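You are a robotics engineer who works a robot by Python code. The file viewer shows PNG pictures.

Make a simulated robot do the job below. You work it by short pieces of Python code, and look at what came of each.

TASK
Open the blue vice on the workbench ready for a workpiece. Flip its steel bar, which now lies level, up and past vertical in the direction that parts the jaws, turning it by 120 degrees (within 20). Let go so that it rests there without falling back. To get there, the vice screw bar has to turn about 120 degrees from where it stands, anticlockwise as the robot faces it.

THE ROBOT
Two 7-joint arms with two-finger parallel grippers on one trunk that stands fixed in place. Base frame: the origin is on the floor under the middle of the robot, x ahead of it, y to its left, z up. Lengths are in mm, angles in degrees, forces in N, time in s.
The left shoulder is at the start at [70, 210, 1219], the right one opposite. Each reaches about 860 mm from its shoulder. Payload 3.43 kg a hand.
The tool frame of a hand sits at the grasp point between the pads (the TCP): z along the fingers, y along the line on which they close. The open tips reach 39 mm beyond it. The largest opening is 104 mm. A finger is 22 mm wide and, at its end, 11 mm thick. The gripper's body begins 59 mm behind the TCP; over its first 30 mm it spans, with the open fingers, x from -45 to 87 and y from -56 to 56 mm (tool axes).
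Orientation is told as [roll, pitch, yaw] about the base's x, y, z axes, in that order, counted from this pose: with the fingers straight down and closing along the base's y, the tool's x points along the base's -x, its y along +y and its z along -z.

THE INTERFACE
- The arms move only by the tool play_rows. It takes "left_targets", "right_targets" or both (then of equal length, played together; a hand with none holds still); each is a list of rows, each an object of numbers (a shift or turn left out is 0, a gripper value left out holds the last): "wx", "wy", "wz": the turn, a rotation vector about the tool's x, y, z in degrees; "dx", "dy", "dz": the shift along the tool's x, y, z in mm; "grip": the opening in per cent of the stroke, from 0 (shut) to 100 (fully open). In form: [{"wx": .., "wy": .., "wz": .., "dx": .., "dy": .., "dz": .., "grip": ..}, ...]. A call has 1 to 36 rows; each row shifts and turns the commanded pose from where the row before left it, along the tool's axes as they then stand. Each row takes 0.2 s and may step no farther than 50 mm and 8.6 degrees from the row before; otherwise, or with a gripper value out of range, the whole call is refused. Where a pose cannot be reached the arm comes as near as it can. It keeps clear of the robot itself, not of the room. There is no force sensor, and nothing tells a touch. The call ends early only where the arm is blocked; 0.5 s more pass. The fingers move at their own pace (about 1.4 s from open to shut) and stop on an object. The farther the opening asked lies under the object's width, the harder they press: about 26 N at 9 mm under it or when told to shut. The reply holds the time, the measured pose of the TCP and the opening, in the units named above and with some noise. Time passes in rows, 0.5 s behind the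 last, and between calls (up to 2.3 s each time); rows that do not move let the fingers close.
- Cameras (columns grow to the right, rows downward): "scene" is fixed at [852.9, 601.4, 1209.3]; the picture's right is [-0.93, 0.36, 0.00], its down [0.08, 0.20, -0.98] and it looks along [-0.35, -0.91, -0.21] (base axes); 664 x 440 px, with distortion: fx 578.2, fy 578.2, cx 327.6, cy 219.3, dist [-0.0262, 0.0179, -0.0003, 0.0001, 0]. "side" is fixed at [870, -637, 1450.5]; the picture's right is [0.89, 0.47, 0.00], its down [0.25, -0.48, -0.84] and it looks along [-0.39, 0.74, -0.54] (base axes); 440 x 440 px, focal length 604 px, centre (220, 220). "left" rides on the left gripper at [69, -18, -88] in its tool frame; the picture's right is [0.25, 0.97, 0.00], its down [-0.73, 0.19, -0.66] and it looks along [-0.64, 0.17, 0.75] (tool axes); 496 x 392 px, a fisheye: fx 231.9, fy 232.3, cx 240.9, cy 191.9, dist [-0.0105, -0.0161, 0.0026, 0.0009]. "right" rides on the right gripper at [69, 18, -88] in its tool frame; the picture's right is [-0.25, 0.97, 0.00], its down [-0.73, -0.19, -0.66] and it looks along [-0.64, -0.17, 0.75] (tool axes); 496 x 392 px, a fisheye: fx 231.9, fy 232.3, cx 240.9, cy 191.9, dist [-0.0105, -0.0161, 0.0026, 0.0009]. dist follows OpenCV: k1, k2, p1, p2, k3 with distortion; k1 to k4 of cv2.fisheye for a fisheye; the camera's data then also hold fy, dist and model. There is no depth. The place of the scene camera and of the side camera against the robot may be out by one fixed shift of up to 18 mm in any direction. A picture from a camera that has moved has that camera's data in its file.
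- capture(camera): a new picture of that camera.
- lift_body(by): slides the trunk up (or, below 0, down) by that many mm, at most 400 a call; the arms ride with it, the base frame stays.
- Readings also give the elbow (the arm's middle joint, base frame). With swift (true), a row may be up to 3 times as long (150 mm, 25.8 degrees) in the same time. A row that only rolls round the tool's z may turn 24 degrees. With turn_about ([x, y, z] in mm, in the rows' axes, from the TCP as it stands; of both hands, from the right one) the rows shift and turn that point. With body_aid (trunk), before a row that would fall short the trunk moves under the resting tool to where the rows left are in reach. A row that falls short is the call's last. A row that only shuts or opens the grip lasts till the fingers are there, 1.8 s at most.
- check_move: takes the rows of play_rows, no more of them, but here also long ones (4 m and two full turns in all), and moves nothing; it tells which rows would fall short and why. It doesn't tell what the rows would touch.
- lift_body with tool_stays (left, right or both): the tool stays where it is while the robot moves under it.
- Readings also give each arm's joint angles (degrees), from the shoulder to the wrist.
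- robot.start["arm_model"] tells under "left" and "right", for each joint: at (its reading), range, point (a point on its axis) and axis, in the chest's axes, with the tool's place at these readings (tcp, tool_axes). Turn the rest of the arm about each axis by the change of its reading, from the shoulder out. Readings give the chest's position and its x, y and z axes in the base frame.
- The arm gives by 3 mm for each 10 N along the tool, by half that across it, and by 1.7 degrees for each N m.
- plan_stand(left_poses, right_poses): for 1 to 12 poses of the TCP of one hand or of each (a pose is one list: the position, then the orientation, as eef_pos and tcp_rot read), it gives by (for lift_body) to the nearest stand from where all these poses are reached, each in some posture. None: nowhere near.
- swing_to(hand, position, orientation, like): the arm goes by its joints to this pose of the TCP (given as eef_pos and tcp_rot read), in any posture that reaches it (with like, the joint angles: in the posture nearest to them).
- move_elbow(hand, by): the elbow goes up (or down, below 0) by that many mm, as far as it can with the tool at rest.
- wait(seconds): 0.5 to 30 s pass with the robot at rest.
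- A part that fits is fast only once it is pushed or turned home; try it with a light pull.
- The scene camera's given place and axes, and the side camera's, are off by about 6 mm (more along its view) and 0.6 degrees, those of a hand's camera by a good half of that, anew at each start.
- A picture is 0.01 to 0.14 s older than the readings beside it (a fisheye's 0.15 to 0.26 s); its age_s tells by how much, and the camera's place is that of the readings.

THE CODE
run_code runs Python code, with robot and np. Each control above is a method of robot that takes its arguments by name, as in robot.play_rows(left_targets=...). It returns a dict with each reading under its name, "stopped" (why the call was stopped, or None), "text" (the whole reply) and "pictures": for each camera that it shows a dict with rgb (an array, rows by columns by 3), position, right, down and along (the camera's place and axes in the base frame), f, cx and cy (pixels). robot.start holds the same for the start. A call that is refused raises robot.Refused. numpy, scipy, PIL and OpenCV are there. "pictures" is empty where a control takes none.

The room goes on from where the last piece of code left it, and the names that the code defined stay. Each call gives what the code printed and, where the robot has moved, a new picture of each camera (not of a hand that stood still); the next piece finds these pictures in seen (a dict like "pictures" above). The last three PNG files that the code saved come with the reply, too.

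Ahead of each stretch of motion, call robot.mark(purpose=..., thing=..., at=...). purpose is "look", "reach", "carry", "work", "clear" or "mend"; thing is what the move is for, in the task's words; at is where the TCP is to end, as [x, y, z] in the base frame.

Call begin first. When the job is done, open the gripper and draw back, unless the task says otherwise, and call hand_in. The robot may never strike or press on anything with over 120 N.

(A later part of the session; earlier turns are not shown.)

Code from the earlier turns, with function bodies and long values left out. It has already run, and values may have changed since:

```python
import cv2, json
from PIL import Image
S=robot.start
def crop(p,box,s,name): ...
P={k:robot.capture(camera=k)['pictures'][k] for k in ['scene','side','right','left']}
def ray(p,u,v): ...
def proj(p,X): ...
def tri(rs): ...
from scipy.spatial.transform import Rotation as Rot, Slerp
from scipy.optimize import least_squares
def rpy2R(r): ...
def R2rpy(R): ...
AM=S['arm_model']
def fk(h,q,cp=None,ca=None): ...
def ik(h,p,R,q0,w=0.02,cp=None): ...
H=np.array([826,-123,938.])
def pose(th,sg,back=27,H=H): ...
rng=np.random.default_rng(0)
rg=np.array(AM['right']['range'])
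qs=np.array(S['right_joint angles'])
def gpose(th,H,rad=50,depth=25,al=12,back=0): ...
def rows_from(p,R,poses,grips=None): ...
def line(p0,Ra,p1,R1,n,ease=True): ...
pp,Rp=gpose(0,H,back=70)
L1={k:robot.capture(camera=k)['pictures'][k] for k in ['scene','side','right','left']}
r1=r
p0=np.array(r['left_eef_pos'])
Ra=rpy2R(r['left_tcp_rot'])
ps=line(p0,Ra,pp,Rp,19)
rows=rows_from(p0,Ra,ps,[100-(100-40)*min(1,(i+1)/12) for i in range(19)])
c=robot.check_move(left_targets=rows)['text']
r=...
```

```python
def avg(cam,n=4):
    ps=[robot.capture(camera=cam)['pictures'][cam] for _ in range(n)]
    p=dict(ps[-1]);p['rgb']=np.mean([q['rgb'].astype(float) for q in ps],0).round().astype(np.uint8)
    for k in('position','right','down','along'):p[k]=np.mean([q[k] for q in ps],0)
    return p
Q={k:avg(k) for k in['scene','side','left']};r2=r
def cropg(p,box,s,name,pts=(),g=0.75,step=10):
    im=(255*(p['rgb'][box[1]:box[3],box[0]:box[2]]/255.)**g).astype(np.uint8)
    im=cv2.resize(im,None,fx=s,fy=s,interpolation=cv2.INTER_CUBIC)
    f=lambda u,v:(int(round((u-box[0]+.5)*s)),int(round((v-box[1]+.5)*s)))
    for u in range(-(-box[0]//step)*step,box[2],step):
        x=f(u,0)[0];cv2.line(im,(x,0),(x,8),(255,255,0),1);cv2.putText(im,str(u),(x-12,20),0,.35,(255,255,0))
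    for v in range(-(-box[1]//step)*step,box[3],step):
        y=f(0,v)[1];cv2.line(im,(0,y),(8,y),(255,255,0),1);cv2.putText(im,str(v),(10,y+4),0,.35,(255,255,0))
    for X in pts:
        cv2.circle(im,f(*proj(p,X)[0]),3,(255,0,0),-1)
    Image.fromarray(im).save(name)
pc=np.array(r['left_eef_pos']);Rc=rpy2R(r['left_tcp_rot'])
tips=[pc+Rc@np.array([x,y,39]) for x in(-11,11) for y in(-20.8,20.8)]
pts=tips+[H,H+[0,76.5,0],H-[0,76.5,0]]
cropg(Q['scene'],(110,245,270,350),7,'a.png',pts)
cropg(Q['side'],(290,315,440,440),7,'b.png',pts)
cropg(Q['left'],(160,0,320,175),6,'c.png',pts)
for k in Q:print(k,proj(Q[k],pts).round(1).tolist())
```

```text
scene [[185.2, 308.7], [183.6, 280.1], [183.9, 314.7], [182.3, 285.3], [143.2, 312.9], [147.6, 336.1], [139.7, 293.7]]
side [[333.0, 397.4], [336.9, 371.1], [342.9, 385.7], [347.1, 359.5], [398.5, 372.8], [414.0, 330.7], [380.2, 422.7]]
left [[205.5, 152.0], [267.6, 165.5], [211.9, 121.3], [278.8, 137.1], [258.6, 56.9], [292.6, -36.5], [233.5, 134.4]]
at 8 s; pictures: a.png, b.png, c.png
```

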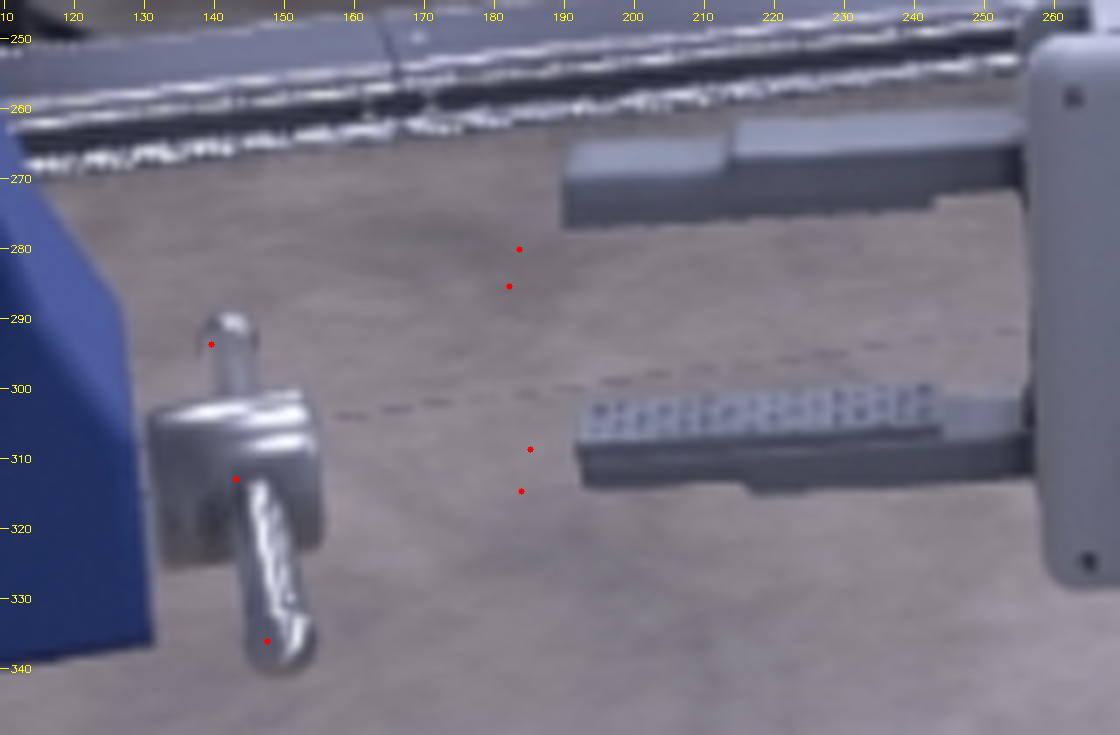

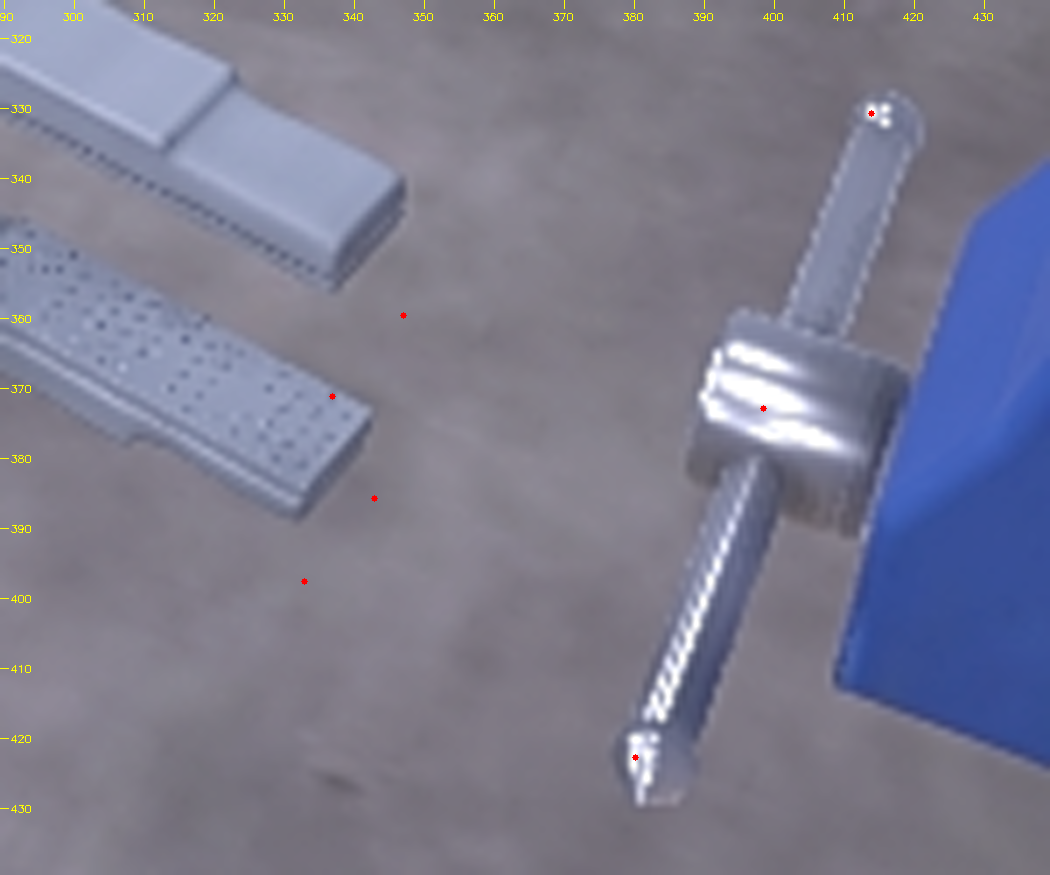

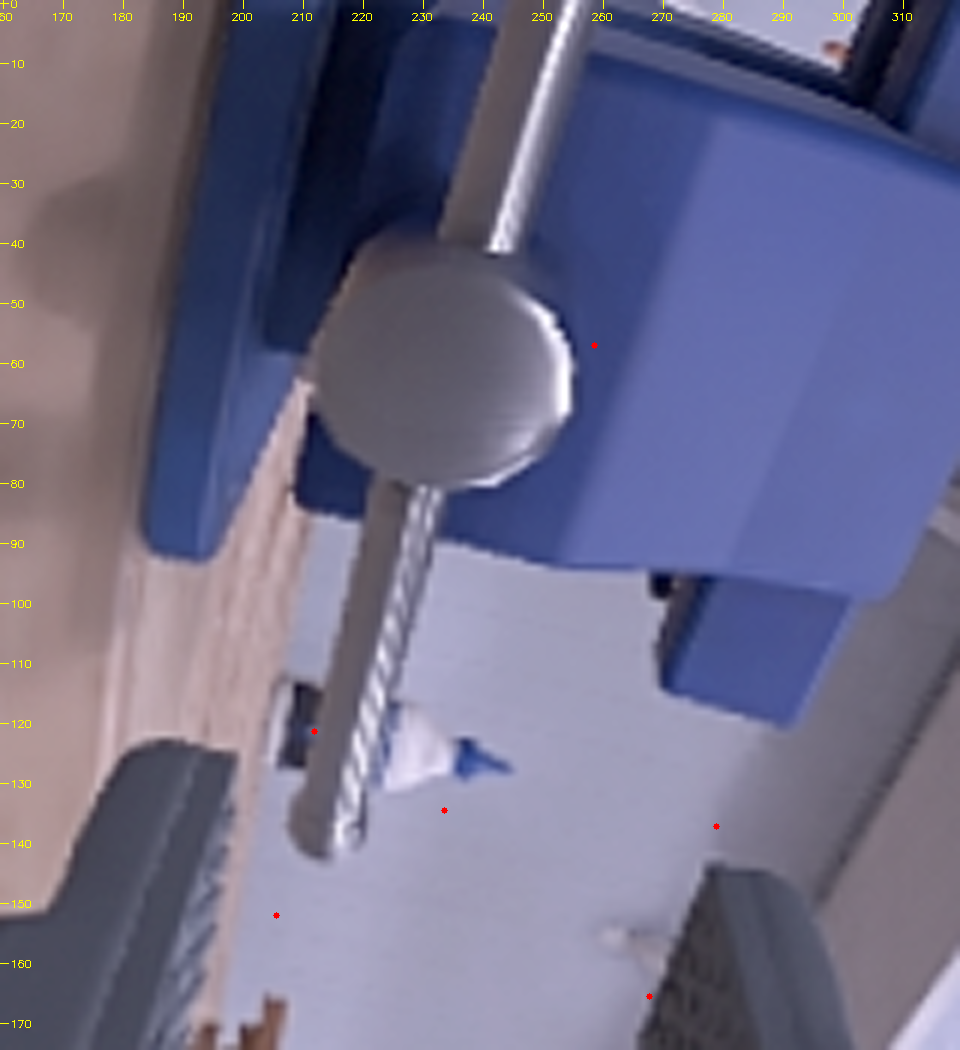

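```python
def tipsof(r,h,L=39):
    p=np.array(r[h+'_eef_pos']);R=rpy2R(r[h+'_tcp_rot']);g=r[h+'_opening']/2
    return [p+R@np.array([x,y,L]) for x in(-11,11) for y in(-g,g)]
cropg(P['left'],(90,90,370,200),4,'a.png',tipsof(S,'left'))
print(proj(P['left'],tipsof(S,'left')).round(1).tolist())
for k in('scene','side'):
    for h in('left','right'):print(k,h,proj(L1[k],tipsof(r1,h)).round(1).tolist())
cropg(L1['side'],(0,130,330,440),3,'b.png',tipsof(r1,'left')+tipsof(r1,'right'),step=20)
cropg(L1['scene'],(270,200,600,440),3,'c.png',tipsof(r1,'left')+tipsof(r1,'right'),step=20)
```

```text
[[156.9, 143.3], [305.5, 175.4], [159.3, 112.8], [318.5, 149.9]]
scene left [[457.7, 387.3], [520.4, 438.8], [474.8, 383.7], [539.6, 433.9]]
scene right [[298.4, 267.0], [317.6, 283.9], [309.7, 265.8], [329.9, 282.4]]
side left [[242.5, 227.6], [268.1, 198.7], [230.6, 224.1], [256.9, 195.8]]
side right [[59.0, 462.4], [117.8, 393.0], [42.7, 453.9], [102.6, 386.2]]
at 8 s; pictures: a.png, b.png, c.png
```

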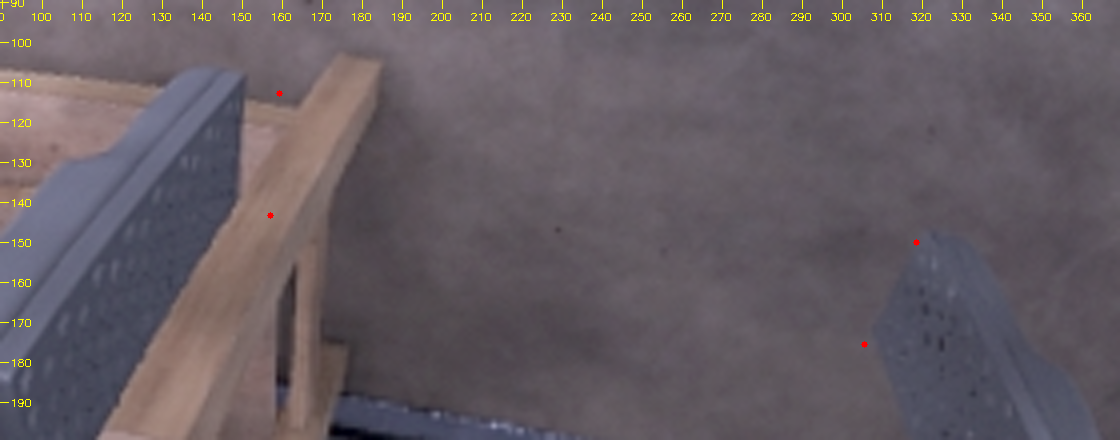

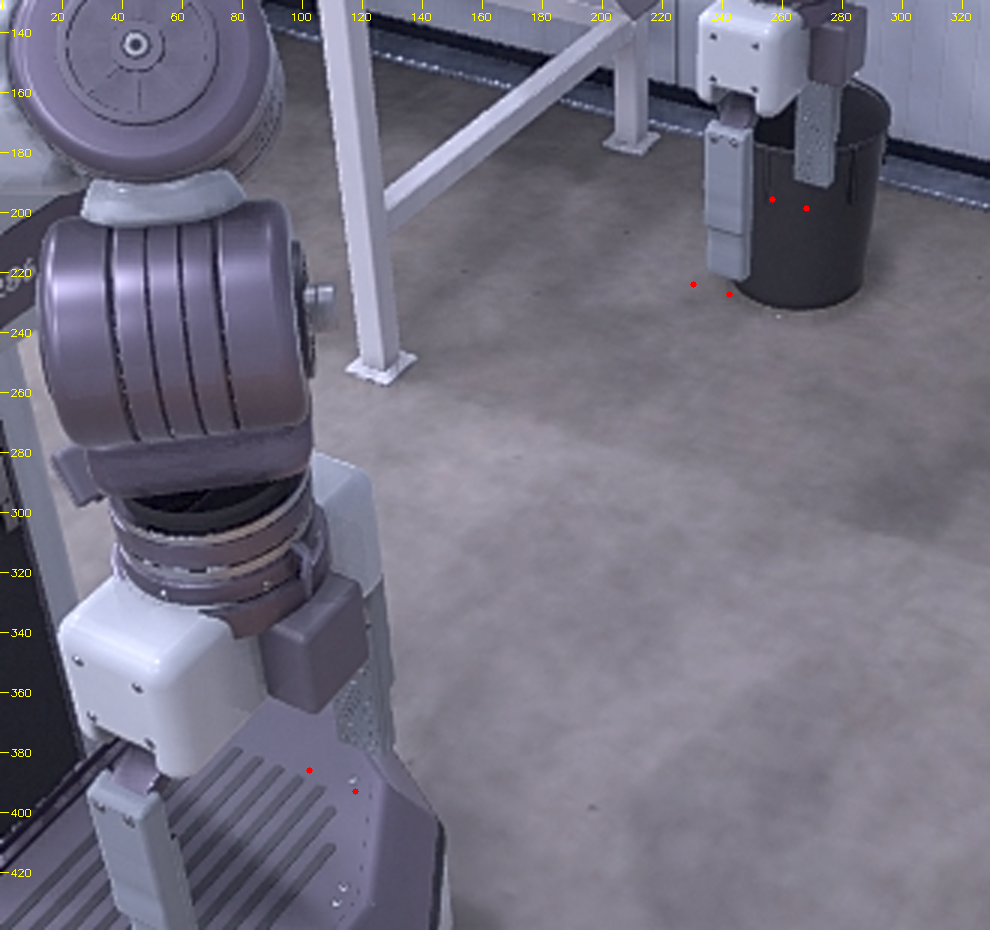

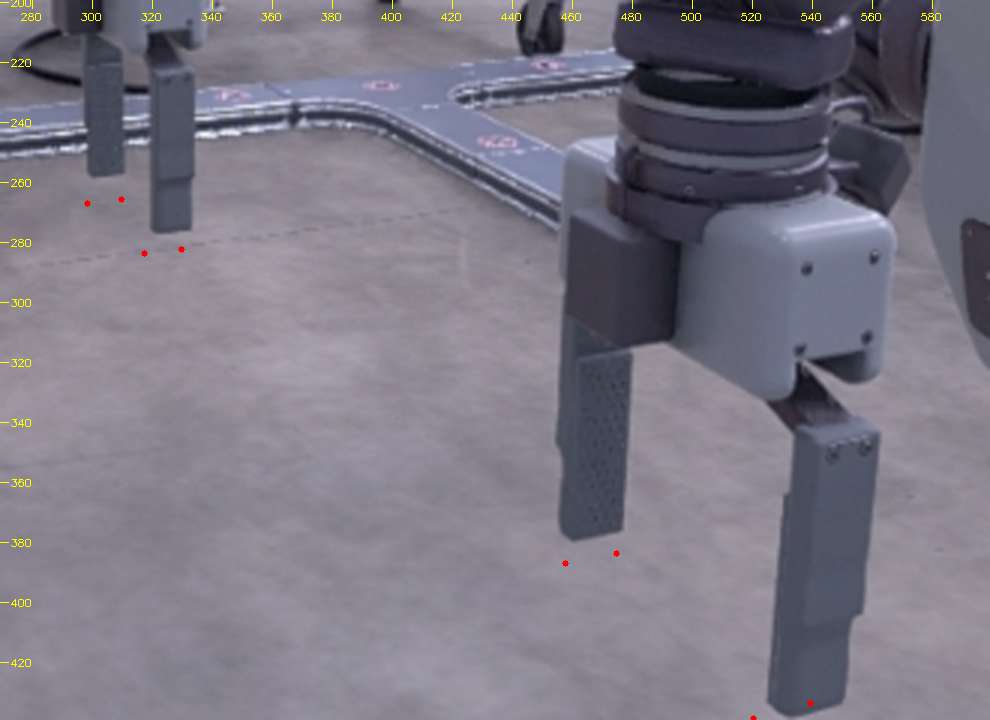

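```python
def adj(p,e):
    # e: shift(3) and turn(3, deg) in the camera's own axes
    A=np.array([p['right'],p['down'],p['along']],float).T
    q=dict(p);q['position']=np.array(p['position'])+A@e[:3]
    B=A@Rot.from_rotvec(np.radians(e[3:6])).as_matrix()
    q['right'],q['down'],q['along']=B.T
    return q
def tp(r,h,x,s,L,dg):
    return np.array(r[h+'_eef_pos'])+rpy2R(r[h+'_tcp_rot'])@np.array([x,s*(r[h+'_opening']/2+dg),L])
T=[(P,'scene',S,'left',-1,-1,(470.3,168.3),0),(P,'scene',S,'left',1,-1,(488.5,167.3),0),
(L1,'scene',r1,'left',-1,-1,(460.5,379.5),0),(L1,'scene',r1,'left',1,-1,(477,376),0),
(L1,'scene',r1,'right',-1,-1,(299.5,258),0),(L1,'scene',r1,'right',1,-1,(310.5,257),0),
(L1,'side',r1,'left',-1,1,(276.5,191.3),0),(L1,'side',r1,'left',1,1,(264.5,188.5),0),
(P,'side',S,'left',-1,1,(284,66.7),0),(P,'side',S,'left',1,1,(270.5,64.5),0),
(P,'side',S,'right',-1,1,(108.5,219.3),0),(P,'side',S,'right',1,1,(89,213.5),0),
(P,'left',S,'left',1,-1,(151,108),0),(P,'left',S,'left',-1,-1,(149.5,139),0),(P,'left',S,'left',1,1,(320,147),0),(P,'left',S,'left',-1,1,(307.5,171),0),
(Q,'scene',r2,'left',1,1,(190,277),1),(Q,'scene',r2,'left',1,-1,(191.6,307.7),1),(Q,'scene',r2,'left',-1,-1,(193,301.7),1),
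(Q,'side',r2,'left',-1,-1,(332.3,386.3),1),(Q,'side',r2,'left',1,-1,(342.5,373.5),1),(Q,'side',r2,'left',-1,1,(337,356),1),(Q,'side',r2,'left',1,1,(347,344.5),1),
(Q,'left',r2,'left',1,-1,(199,125),1),(Q,'left',r2,'left',1,1,(277.5,143.5),1)]
# vice points: 0 +y ball, 1 -y ball, 2 head's front face centre, 3 jaw's lower front corner (-y), 4 the same (+y)
V=[('scene',0,(149.5,336.1)),('side',0,(416.5,332.5)),('scene',1,(142.2,293.3)),('side',1,(383.2,423.6)),('left',1,(214,136.3)),
('left',2,(233.5,61.5)),('side',3,(408.7,412.3)),('left',3,(209,84.3)),('scene',4,(131.5,336.5))]
def cams(x):
    return {'scene':x[0:6],'side':x[6:12],'left':x[12:18]}
def cam(x,D,k):
    q=adj(D[k],cams(x)[k])
    if k!='left':q['position']=q['position']+x[18:21]
    return q
def res(x):
    o=[]
    for D,k,rr,h,sx,sy,uv,m in T:
        o+=list((proj(cam(x,D,k),tp(rr,h,sx*x[25],sy,x[21+m],x[23+m]))[0]-uv)/0.9)
    X=x[26:].reshape(-1,3)
    for k,i,uv in V:o+=list((proj(cam(x,Q,k),X[i])[0]-uv)/0.6)
    mid=(X[0]+X[1])/2;b=X[0]-X[1];b/=np.linalg.norm(b);n=np.cross(b,[0,0,1]);n/=np.linalg.norm(n)
    o+=list((X[2]-(mid-12.5*n))/[2,2.5,.5])
    o+=[(X[4]-X[3])@n/.5,(X[4]-X[3])[2]/.5,((X[4]+X[3])/2-X[2])@b/.5]
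    o+=list(x[0:6]/[5,5,9,.5,.5,.5])+list(x[6:12]/[5,5,9,.5,.5,.5])+list(x[12:18]/[3,3,5,.3,.3,.3])+list(x[18:21]/9)
    o+=[(x[21]-39)/.5,x[23]/2,x[24]/3,(x[25]-10)/1]
    return np.array(o)
x0=np.r_[np.zeros(21),39,32,0,0,10,(H+[0,76,0]),(H-[0,76,0]),H-[12,0,0],H+[20,-30,-20],H+[20,30,-20]]
f=least_squares(res,x0);x=f.x
print(f.cost,x[:26].round(2));X=x[26:].reshape(-1,3);print(X.round(1),(X[0]+X[1])/2)
print(f.fun[:2*(len(T)+len(V))].reshape(-1,2).round(1).tolist())
print(np.sqrt(np.diag(np.linalg.inv(f.jac.T@f.jac)))[21:].round(1))
```

```text
26.24376167609534 [ 1.000e-02 -1.030e+00  4.130e+00 -8.300e-01 -1.300e-01  3.000e-02
 -6.400e-01  1.670e+00  1.960e+00 -2.500e-01 -3.400e-01  0.000e+00
  3.270e+00  2.140e+00  2.970e+00  6.000e-02 -1.700e-01  2.000e-01
 -2.970e+00 -6.530e+00 -3.230e+00  3.929e+01  2.732e+01  2.380e+00
  1.570e+00  1.074e+01]
[[ 822.3  -53.6  925.8]
 [ 821.7 -204.7  925. ]
 [ 810.9 -128.5  925.4]
 [ 841.2 -165.   910.8]
 [ 841.5  -92.6  911.1]] [ 821.98890153 -129.1453045   925.41993137]
[[0.1, -0.7], [0.2, -0.8], [-0.9, 0.7], [-0.5, 0.6], [-0.6, 0.7], [-0.5, 0.4], [-0.8, 0.6], [0.3, 0.5], [-0.8, -0.5], [0.3, -0.4], [-0.9, -0.1], [1.1, 0.1], [-1.2, 0.7], [-1.4, -0.1], [-1.6, -0.3], [-1.9, 1.4], [0.4, -1.3], [0.7, -0.1], [0.3, 0.0], [0.9, -2.1], [0.3, -0.2], [0.3, -0.0], [0.2, 0.6], [1.6, -0.0], [2.3, -0.7], [0.3, -0.0], [0.6, 0.2], [-0.1, -0.1], [-0.9, 0.5], [0.5, -0.6], [-0.1, 0.4], [-0.4, 0.3], [0.8, -0.4], [0.2, 0.7]]
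[0.5 0.8 0.7 0.4 0.2 0.9 1.1 0.7 0.9 0.8 0.5 2.  0.9 0.4 1.  0.8 0.6 1.
 1.7 0.7]
at 8 s; pictures: none, as the robot has not moved
```

```python
xf=x.copy()
H=np.array([822,-128.8,925.4]);RAD=52;DEP=9.5
pg,Rg=gpose(0,H,rad=RAD,depth=DEP)
robot.mark(purpose="reach",thing="vice screw bar",at=pg.round().tolist())
d=Rp.T@(pg-pp);print(d)
ps=[]
for s,l in zip([.1,.28,.5,.72,.88,.97,1],[.2,.5,.8,.96,1,1,1]):
    ps.append((pp+Rp@np.array([d[0]*l,d[1]*l,d[2]*s]),Rg))
rows=rows_from(pp,Rp,ps)
c=robot.check_move(left_targets=rows_from(pp,Rp,ps+[gpose(t,H,rad=RAD,depth=DEP) for t in range(10,131,10)]))['text'];print(c)
if 'every row is in reach' in c:
    r=robot.play_rows(left_targets=rows);print(r['text']);print(pg)
    Q3={k:avg(k,3) for k in['scene','side','left']};r3=r
    pts=[tp(r,'left',a,s,27.3,1.5) for a in(-11,11) for s in(-1,1)]+[H,H+[0,75.5,0],H-[0,75.5,0]]
    cropg(cam(xf,Q3,'scene'),(100,255,220,350),7,'a.png',pts)
    cropg(cam(xf,Q3,'side'),(320,315,440,440),7,'b.png',pts)
    cropg(cam(xf,Q3,'left'),(130,20,360,270),4,'c.png',pts)
```

```text
[ -8.46119805 -12.6         83.20912079]
every row is in reach
time: 10.0
left_eef_pos: [815.6, -181.0, 926.5]
left_tcp_rot: [90.0, -0.3, -101.7]
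left_opening: 41.6
left_joint angles: [92.4, -23.0, -124.0, 27.0, -9.7, -34.8, 40.0]
left_elbow: [390.3, 49.2, 991.7]
right_eef_pos: [528.7, -318.8, 934.4]
right_tcp_rot: [0.2, 0.1, -0.1]
right_opening: 103.7
right_joint angles: [-44.0, 145.9, 49.0, 84.9, -82.9, 37.3, 129.5]
right_elbow: [295.4, -388.2, 1201.9]
left joints allow a turn about the tool's z of: [210.0, -210.0]
trunk travel left (down, up): [-484.0, 456.0]
chest position: [5.0, -2.6, 994.9]
chest axes: [[1.0, 0.0, -0.0047], [0.0, 1.0, 0.0022], [0.0047, -0.0022, 1.0]]
[ 812.70759779 -178.82483894  925.4       ]
at 10 s; pictures: scene, left, side, a.png, b.png, c.png
```

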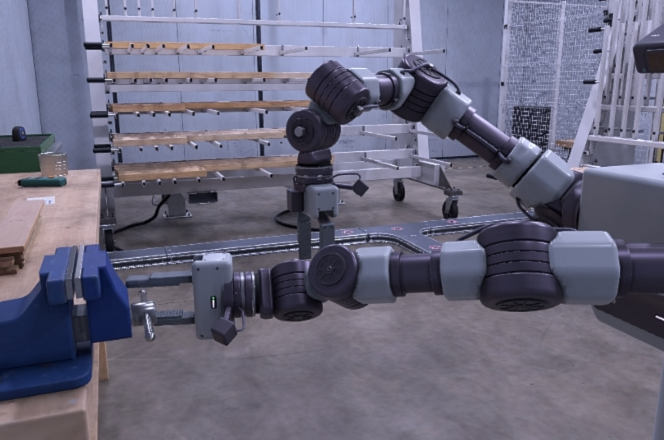

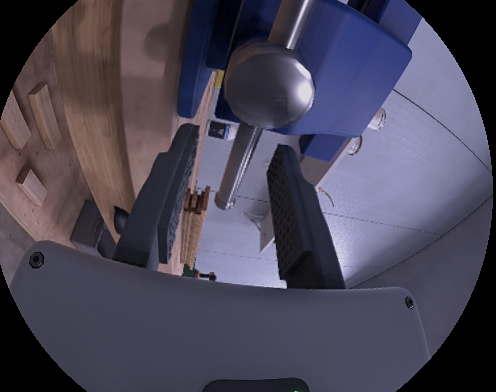

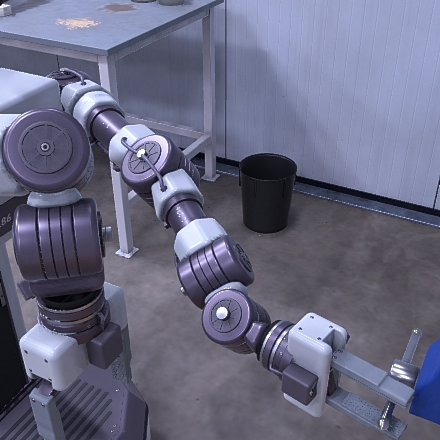

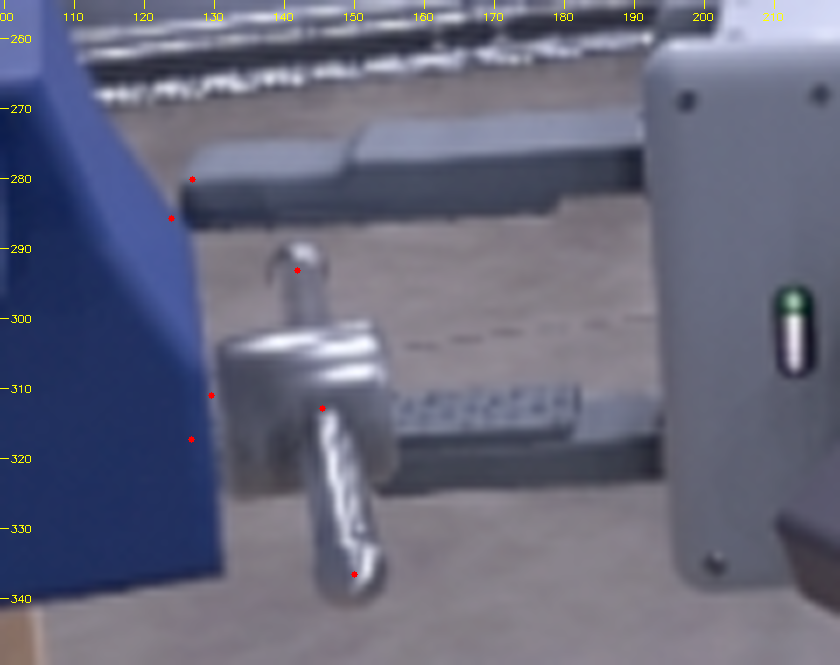

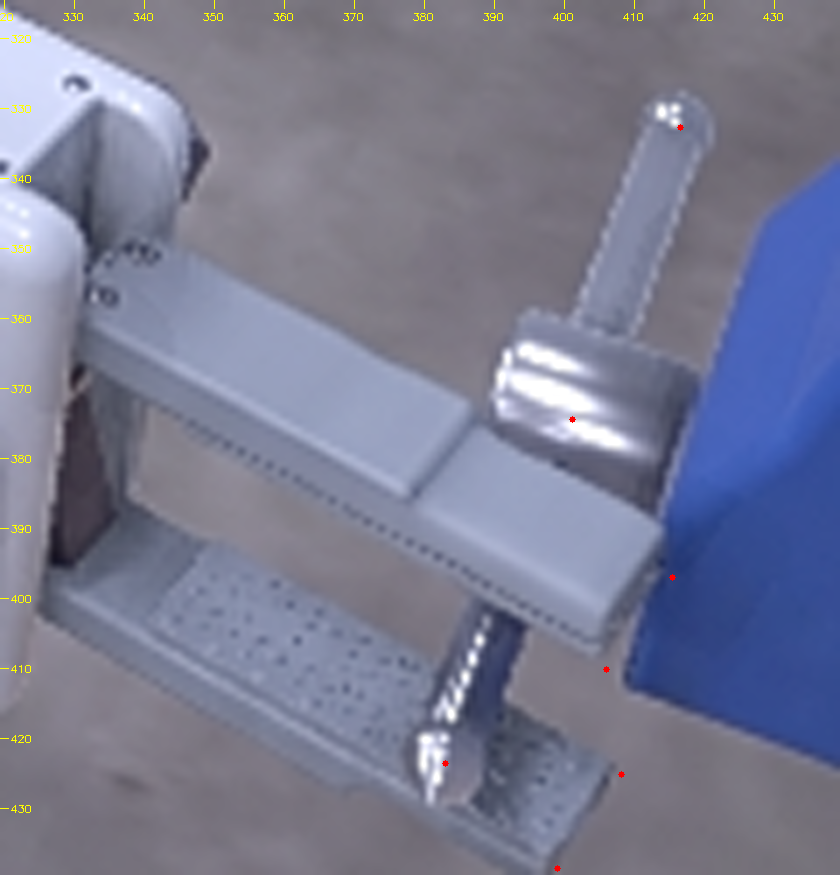

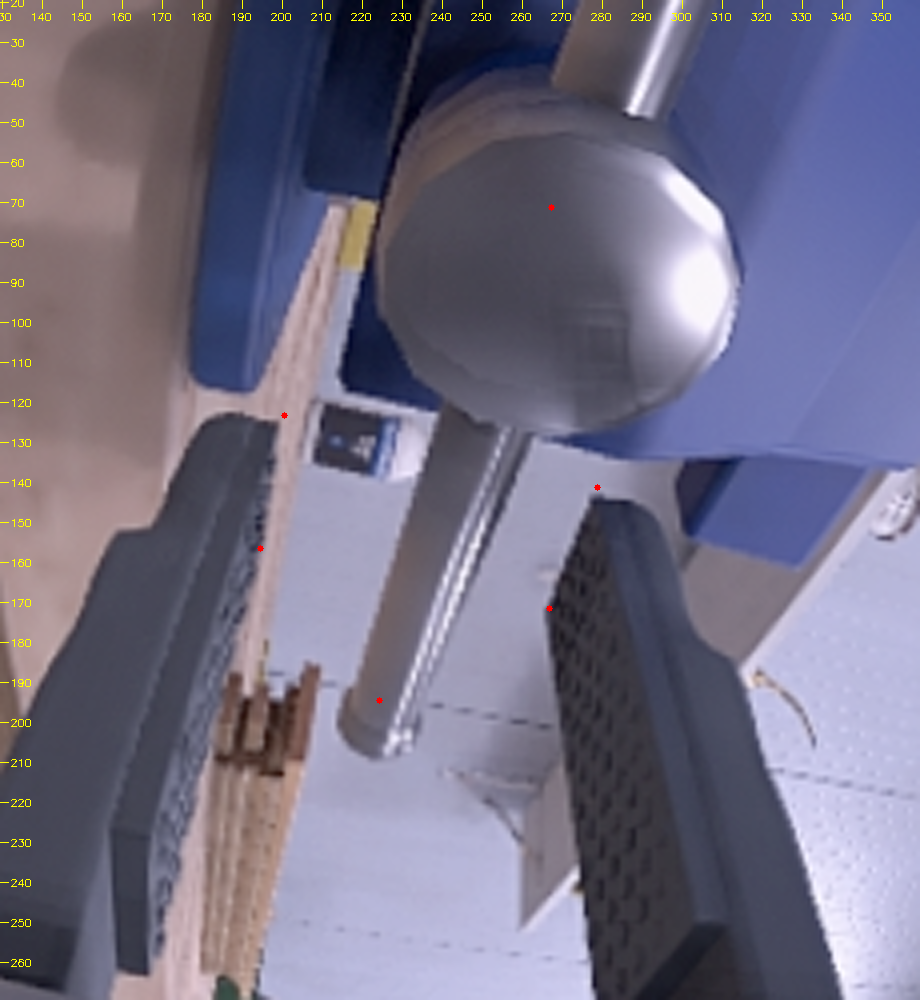

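```python
rr=[robot.capture(camera='side') for _ in range(5)]
print([ (a.get('time'),a.get('left_eef_pos'),a.get('left_tcp_rot')) for a in rr]); print(Q3['left']['position'], np.array(r3['left_eef_pos'])+rpy2R(r3['left_tcp_rot'])@[69,-18,-88])
T+=[(Q3,'side',r3,'left',-1,1,(405,408),1),(Q3,'side',r3,'left',1,1,(414.5,395.5),1),(Q3,'side',r3,'left',1,-1,(407,424),1),(Q3,'side',r3,'left',-1,-1,(397.5,437.5),1),(Q3,'scene',r3,'left',1,1,(125.5,287),1)]
V3=[('left',1,(224.5,199)),('left',2,(268.8,90.5)),('left',3,(215.5,116.5))]
def res2(x):
    X=x[26:].reshape(-1,3);o=[]
    for k,i,uv in V3:o+=list((proj(cam(x,Q3,k),X[i])[0]-uv)/1.0)
    return np.r_[res(x),o]
f=least_squares(res2,xf);x=f.x
print(f.cost,x[:26].round(2));X=x[26:].reshape(-1,3);print(X.round(1),(X[0]+X[1])/2);print(f.fun[-6:].round(1))
```

```text
[(None, None, None), (None, None, None), (None, None, None), (None, None, None), (None, None, None)]
[742.9 -96.2 908.2] [743.40141208 -95.68155941 908.13896524]
40.11145948315373 [ 3.400e-01 -1.320e+00  3.070e+00 -8.800e-01 -1.100e-01  1.700e-01
 -6.200e-01  2.080e+00  9.000e-01 -2.600e-01 -3.700e-01  1.000e-02
  3.350e+00  1.400e-01  4.860e+00 -6.000e-01 -2.200e-01  1.300e-01
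 -2.830e+00 -6.780e+00 -2.630e+00  3.912e+01  2.684e+01  1.500e+00
  1.310e+00  1.077e+01]
[[ 822.5  -54.6  926. ]
 [ 821.7 -206.1  925.6]
 [ 810.  -130.   925.7]
 [ 841.3 -166.8  911.5]
 [ 841.7  -93.7  911.6]] [ 822.07637174 -130.3706011   925.82066014]
[-0.8 -1.2  0.6 -1.1 -0.1 -0.6]
at 10 s; pictures: none, as the robot has not moved
```

```python
xf=x.copy();H=np.array([822,-130,925.7])
pc=(np.array(r3['left_eef_pos'])+pg)/2;Rc=Rg
def turned(th,p=pc,R=Rc):
    Rr=Rot.from_rotvec([-np.radians(th),0,0]).as_matrix()
    return H+Rr@(p-H)+[-1.5*th/120,0,0],Rr@R
st=np.r_[2,4,[6]*18,4,2];ths=np.cumsum(st);print(ths[-1])
rows=rows_from(pc,Rc,[turned(t) for t in ths])
c=robot.check_move(left_targets=rows)['text'];print(c)
r=robot.play_rows(left_targets=[dict(grip=0)]);print(r['text']);r4=r
G={k:robot.capture(camera=k)['pictures'][k] for k in['scene','side','left']}
if 'every row is in reach' in c and 6<r['left_opening']<15:
    robot.mark(purpose="work",thing="vice screw bar",at=turned(120)[0].round().tolist())
    r=robot.play_rows(left_targets=rows);print(r['text']);print(turned(120)[0],R2rpy(turned(120)[1]));r5=r
    print(np.degrees(Rot.from_matrix(rpy2R(r['left_tcp_rot'])@rpy2R(r4['left_tcp_rot']).T).as_rotvec()))
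    Q5={k:avg(k,3) for k in['scene','side','left']}
    e=Rot.from_rotvec([-np.radians(120),0,0]).apply([0,-75.7,0]);pts=[H,H+e,H-e]
    cropg(cam(xf,Q5,'scene'),(30,220,220,390),5,'a.png',pts)
    cropg(cam(xf,Q5,'side'),(320,290,440,440),6,'b.png',pts)
    Image.fromarray(np.hstack([G['left']['rgb'],Q5['left']['rgb']])).save('c.png')
```

```text
120
every row is in reach
time: 11.4
left_eef_pos: [815.4, -180.9, 927.0]
left_tcp_rot: [89.9, -0.2, -101.6]
left_opening: 10.1
left_joint angles: [92.5, -22.9, -123.9, 27.2, -9.9, -34.8, 40.0]
left_elbow: [386.7, 47.4, 991.8]
right_eef_pos: [528.8, -318.7, 934.6]
right_tcp_rot: [0.2, 0.1, -0.1]
right_opening: 103.7
right_joint angles: [-44.0, 145.9, 49.0, 84.9, -82.8, 37.3, 129.5]
right_elbow: [299.7, -389.0, 1204.4]
left joints allow a turn about the tool's z of: [210.0, -200.0]
trunk travel left (down, up): [-489.0, 451.0]
chest position: [5.0, -2.6, 994.9]
chest axes: [[1.0, 0.0, -0.0047], [0.0, 1.0, 0.0021], [0.0047, -0.0021, 1.0]]
time: 16.2
left_eef_pos: [812.5, -104.6, 969.1]
left_tcp_rot: [-109.8, -57.3, 113.3]
left_opening: 10.1
left_joint angles: [80.9, -19.3, -93.0, 26.8, 29.4, -49.9, 101.8]
left_elbow: [389.6, 65.4, 940.0]
right_eef_pos: [526.7, -318.1, 935.6]
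right_tcp_rot: [0.3, 0.1, 0.0]
right_opening: 103.7
right_joint angles: [-43.8, 146.2, 48.8, 84.3, -83.1, 37.7, 129.0]
right_elbow: [298.5, -386.4, 1200.1]
left joints allow a turn about the tool's z of: [340.0, -80.0]
trunk travel left (down, up): [-489.0, 451.0]
chest position: [2.6, -2.2, 991.5]
chest axes: [[1.0, 0.0001, -0.0033], [-0.0001, 1.0, 0.0019], [0.0033, -0.0019, 1.0]]
[ 812.6537989  -104.82728391  968.80042322] [-109.80463879  -57.89770883  113.03098167]
[-120.3729733    -0.93092426   -0.17236315]
at 16 s; pictures: scene, left, side, a.png, b.png, c.png
```

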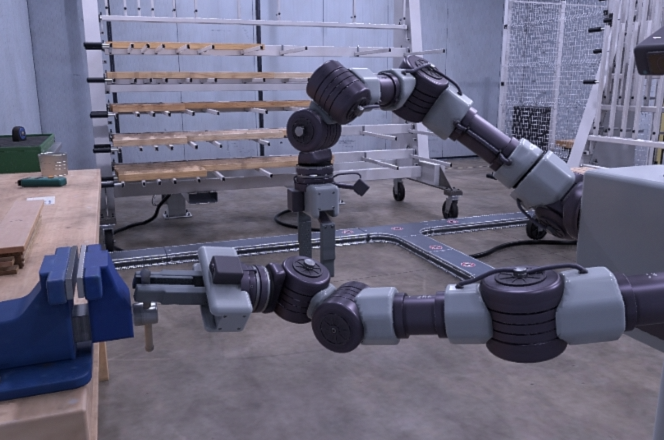

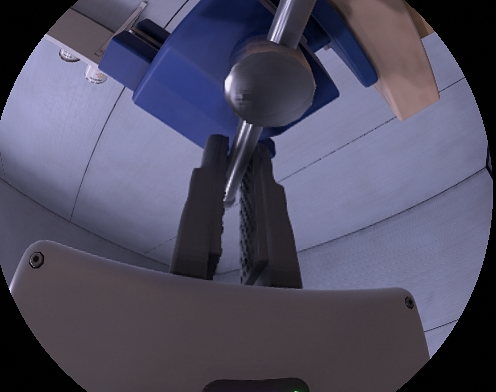

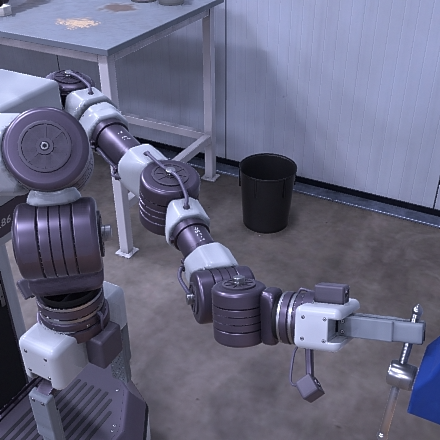

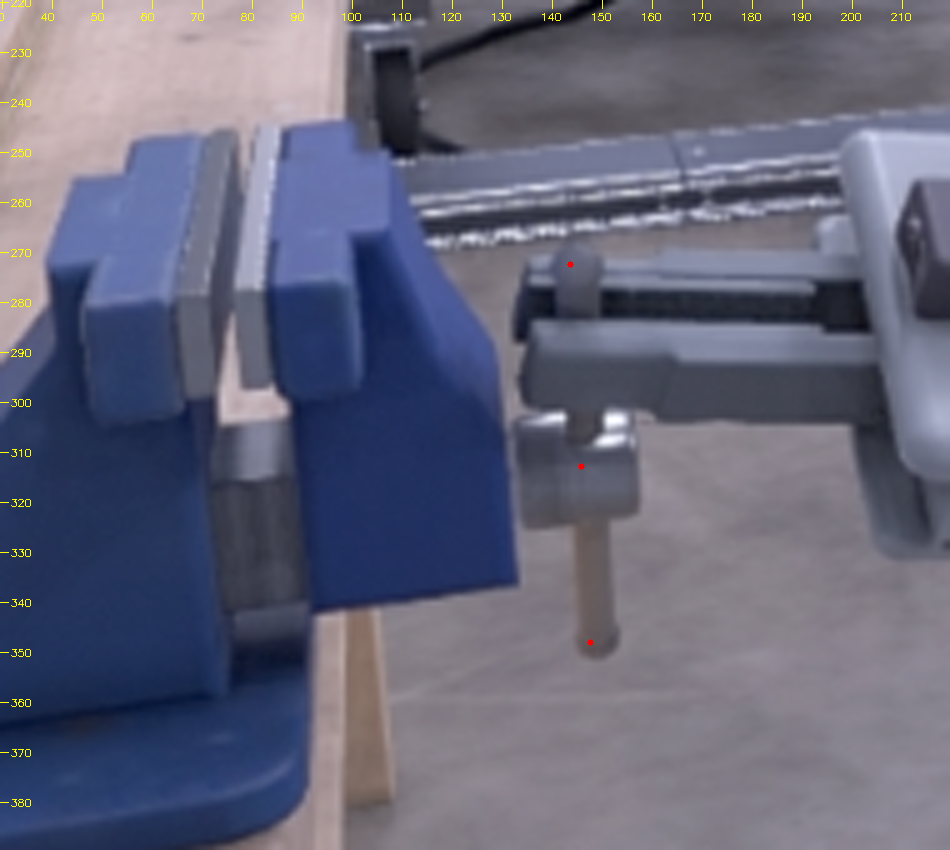

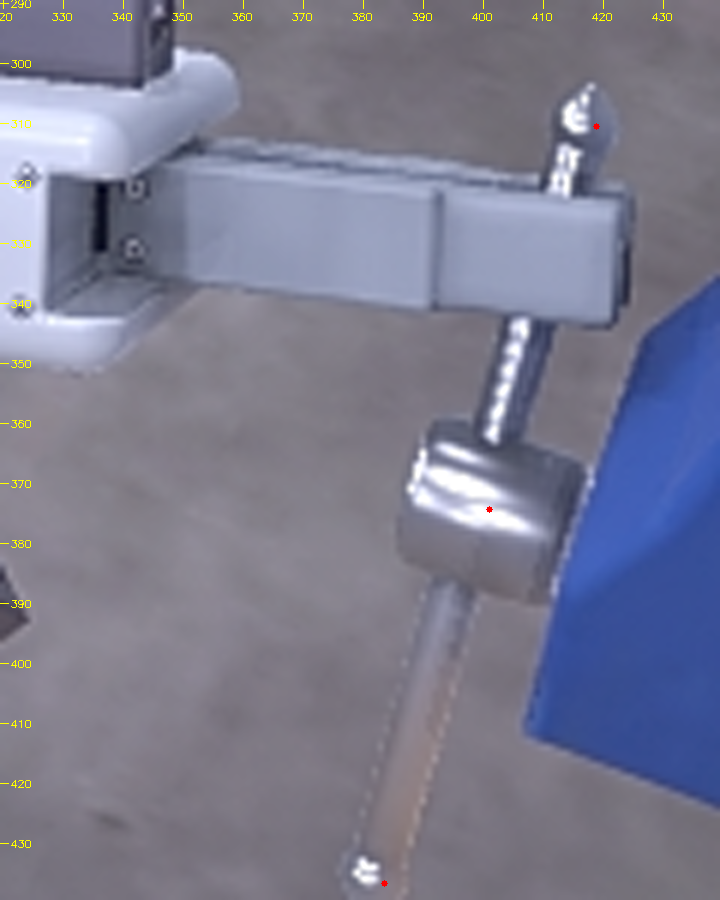

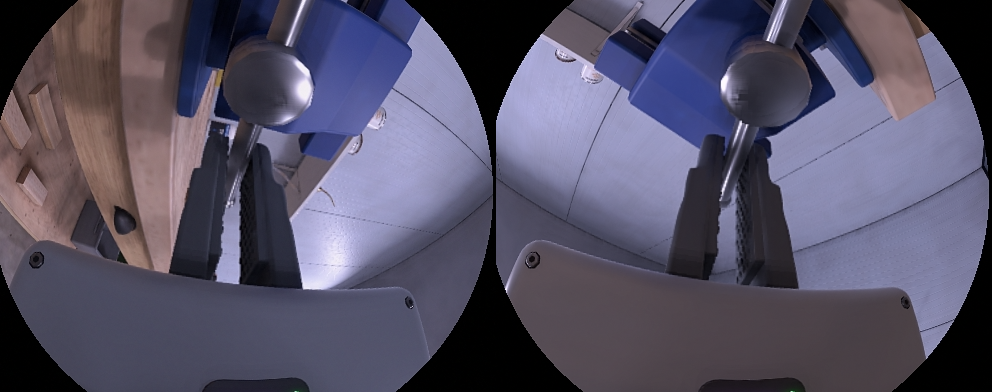

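```python
pe,Re=turned(120)
end=pe-Re[:,2]*110
robot.mark(purpose="clear",thing="vice screw bar",at=end.round().tolist())
rows=[dict(grip=38)]+[dict(dz=-a,grip=g) for a,g in zip([5,12,18,22,22,17,10,4],[38,38,50,70,90,100,100,100])]
c=robot.check_move(left_targets=rows)['text'];print(c)
if 'every row is in reach' in c:
    r=robot.play_rows(left_targets=rows);print(r['text'])
    Q6={k:avg(k,2) for k in['scene','side','left']}
    w=robot.wait(seconds=2);print(w['left_opening'])
    Q7={k:avg(k,3) for k in['scene','side','left']}
    Hn=H-[2,0,0];pts=[Hn,Hn+e,Hn-e]
    cropg(cam(xf,Q7,'scene'),(30,220,220,390),5,'a.png',pts)
    cropg(cam(xf,Q7,'side'),(320,290,440,440),6,'b.png',pts)
    Image.fromarray(np.hstack([Q6['left']['rgb'],Q7['left']['rgb']])).save('c.png')
```

```text
every row is in reach
time: 19.6
left_eef_pos: [704.8, -114.0, 949.3]
left_tcp_rot: [-110.0, -57.6, 113.2]
left_opening: 104.0
left_joint angles: [83.7, -11.0, -111.9, 63.0, 64.4, -79.4, 78.8]
left_elbow: [409.4, 116.6, 940.6]
right_eef_pos: [528.8, -317.9, 936.0]
right_tcp_rot: [0.2, 0.1, 0.0]
right_opening: 103.7
right_joint angles: [-43.8, 146.2, 48.8, 84.3, -83.1, 37.7, 129.0]
right_elbow: [298.5, -386.4, 1200.1]
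left joints allow a turn about the tool's z of: [360.0, -130.0]
trunk travel left (down, up): [-489.0, 451.0]
chest position: [4.6, -1.4, 991.5]
chest axes: [[1.0, 0.0, -0.0045], [0.0, 1.0, 0.0017], [0.0045, -0.0017, 1.0]]
104.0
at 22 s; pictures: scene, left, side, a.png, b.png, c.png
```

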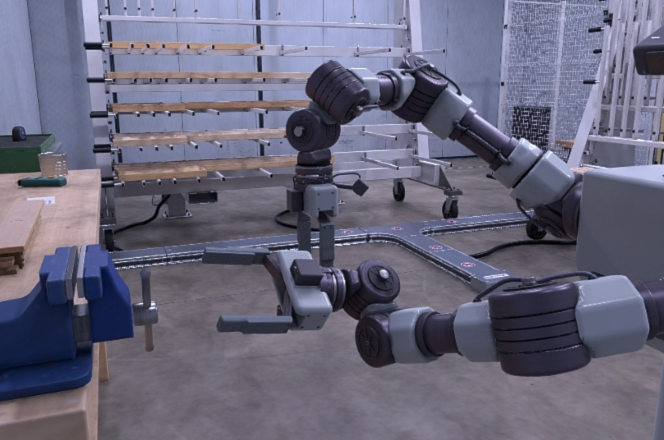

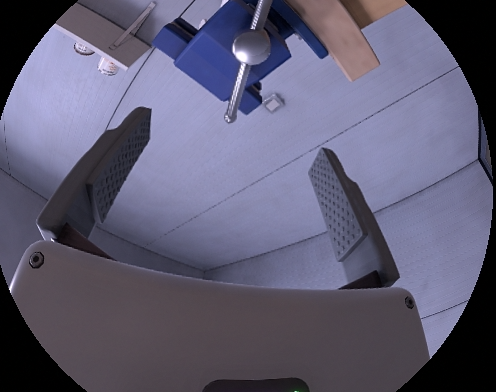

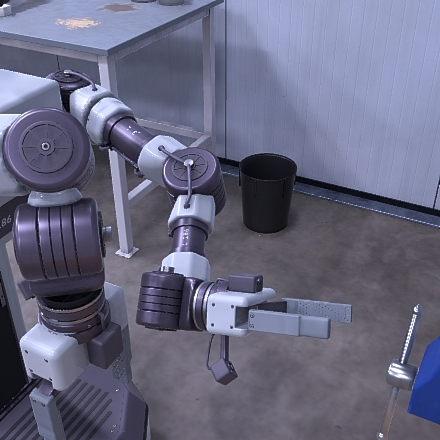

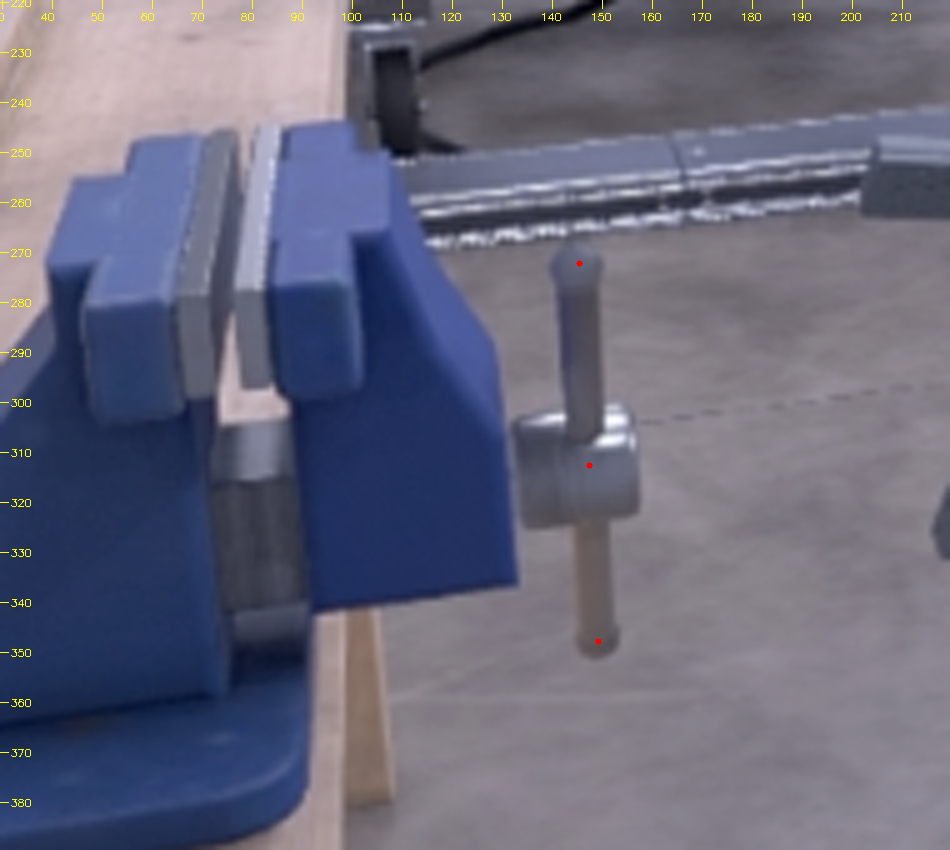

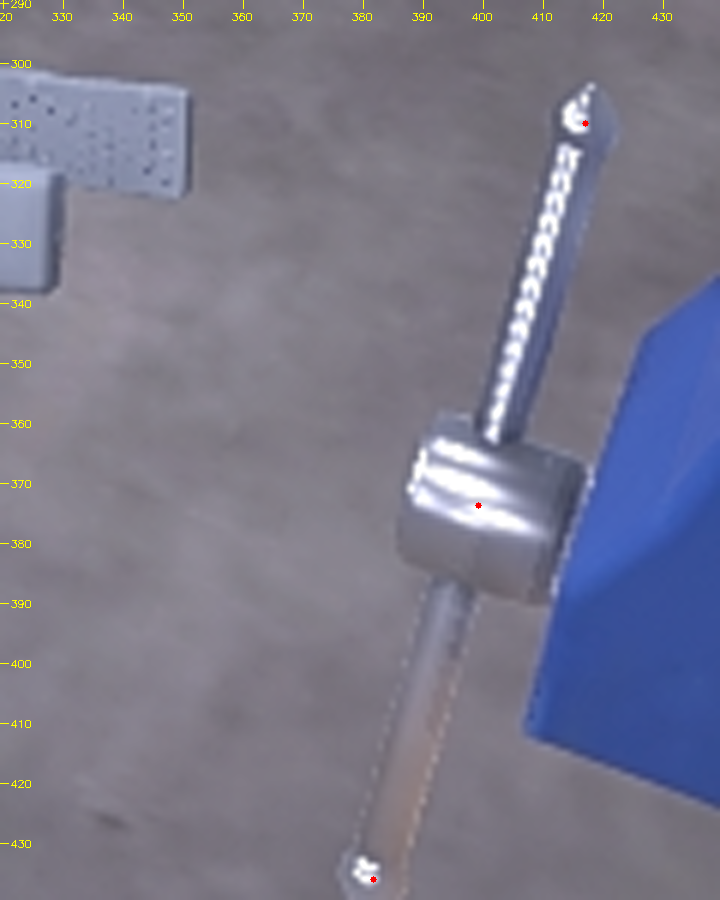

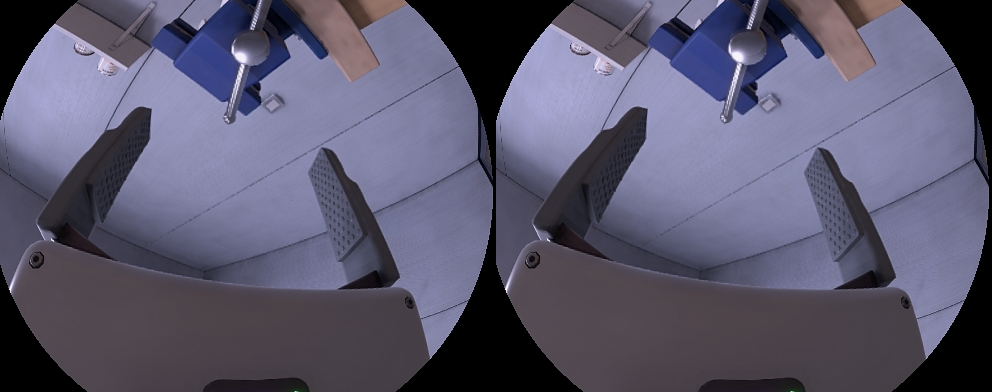

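Request:
hand_in()

```text
Handed in.
```

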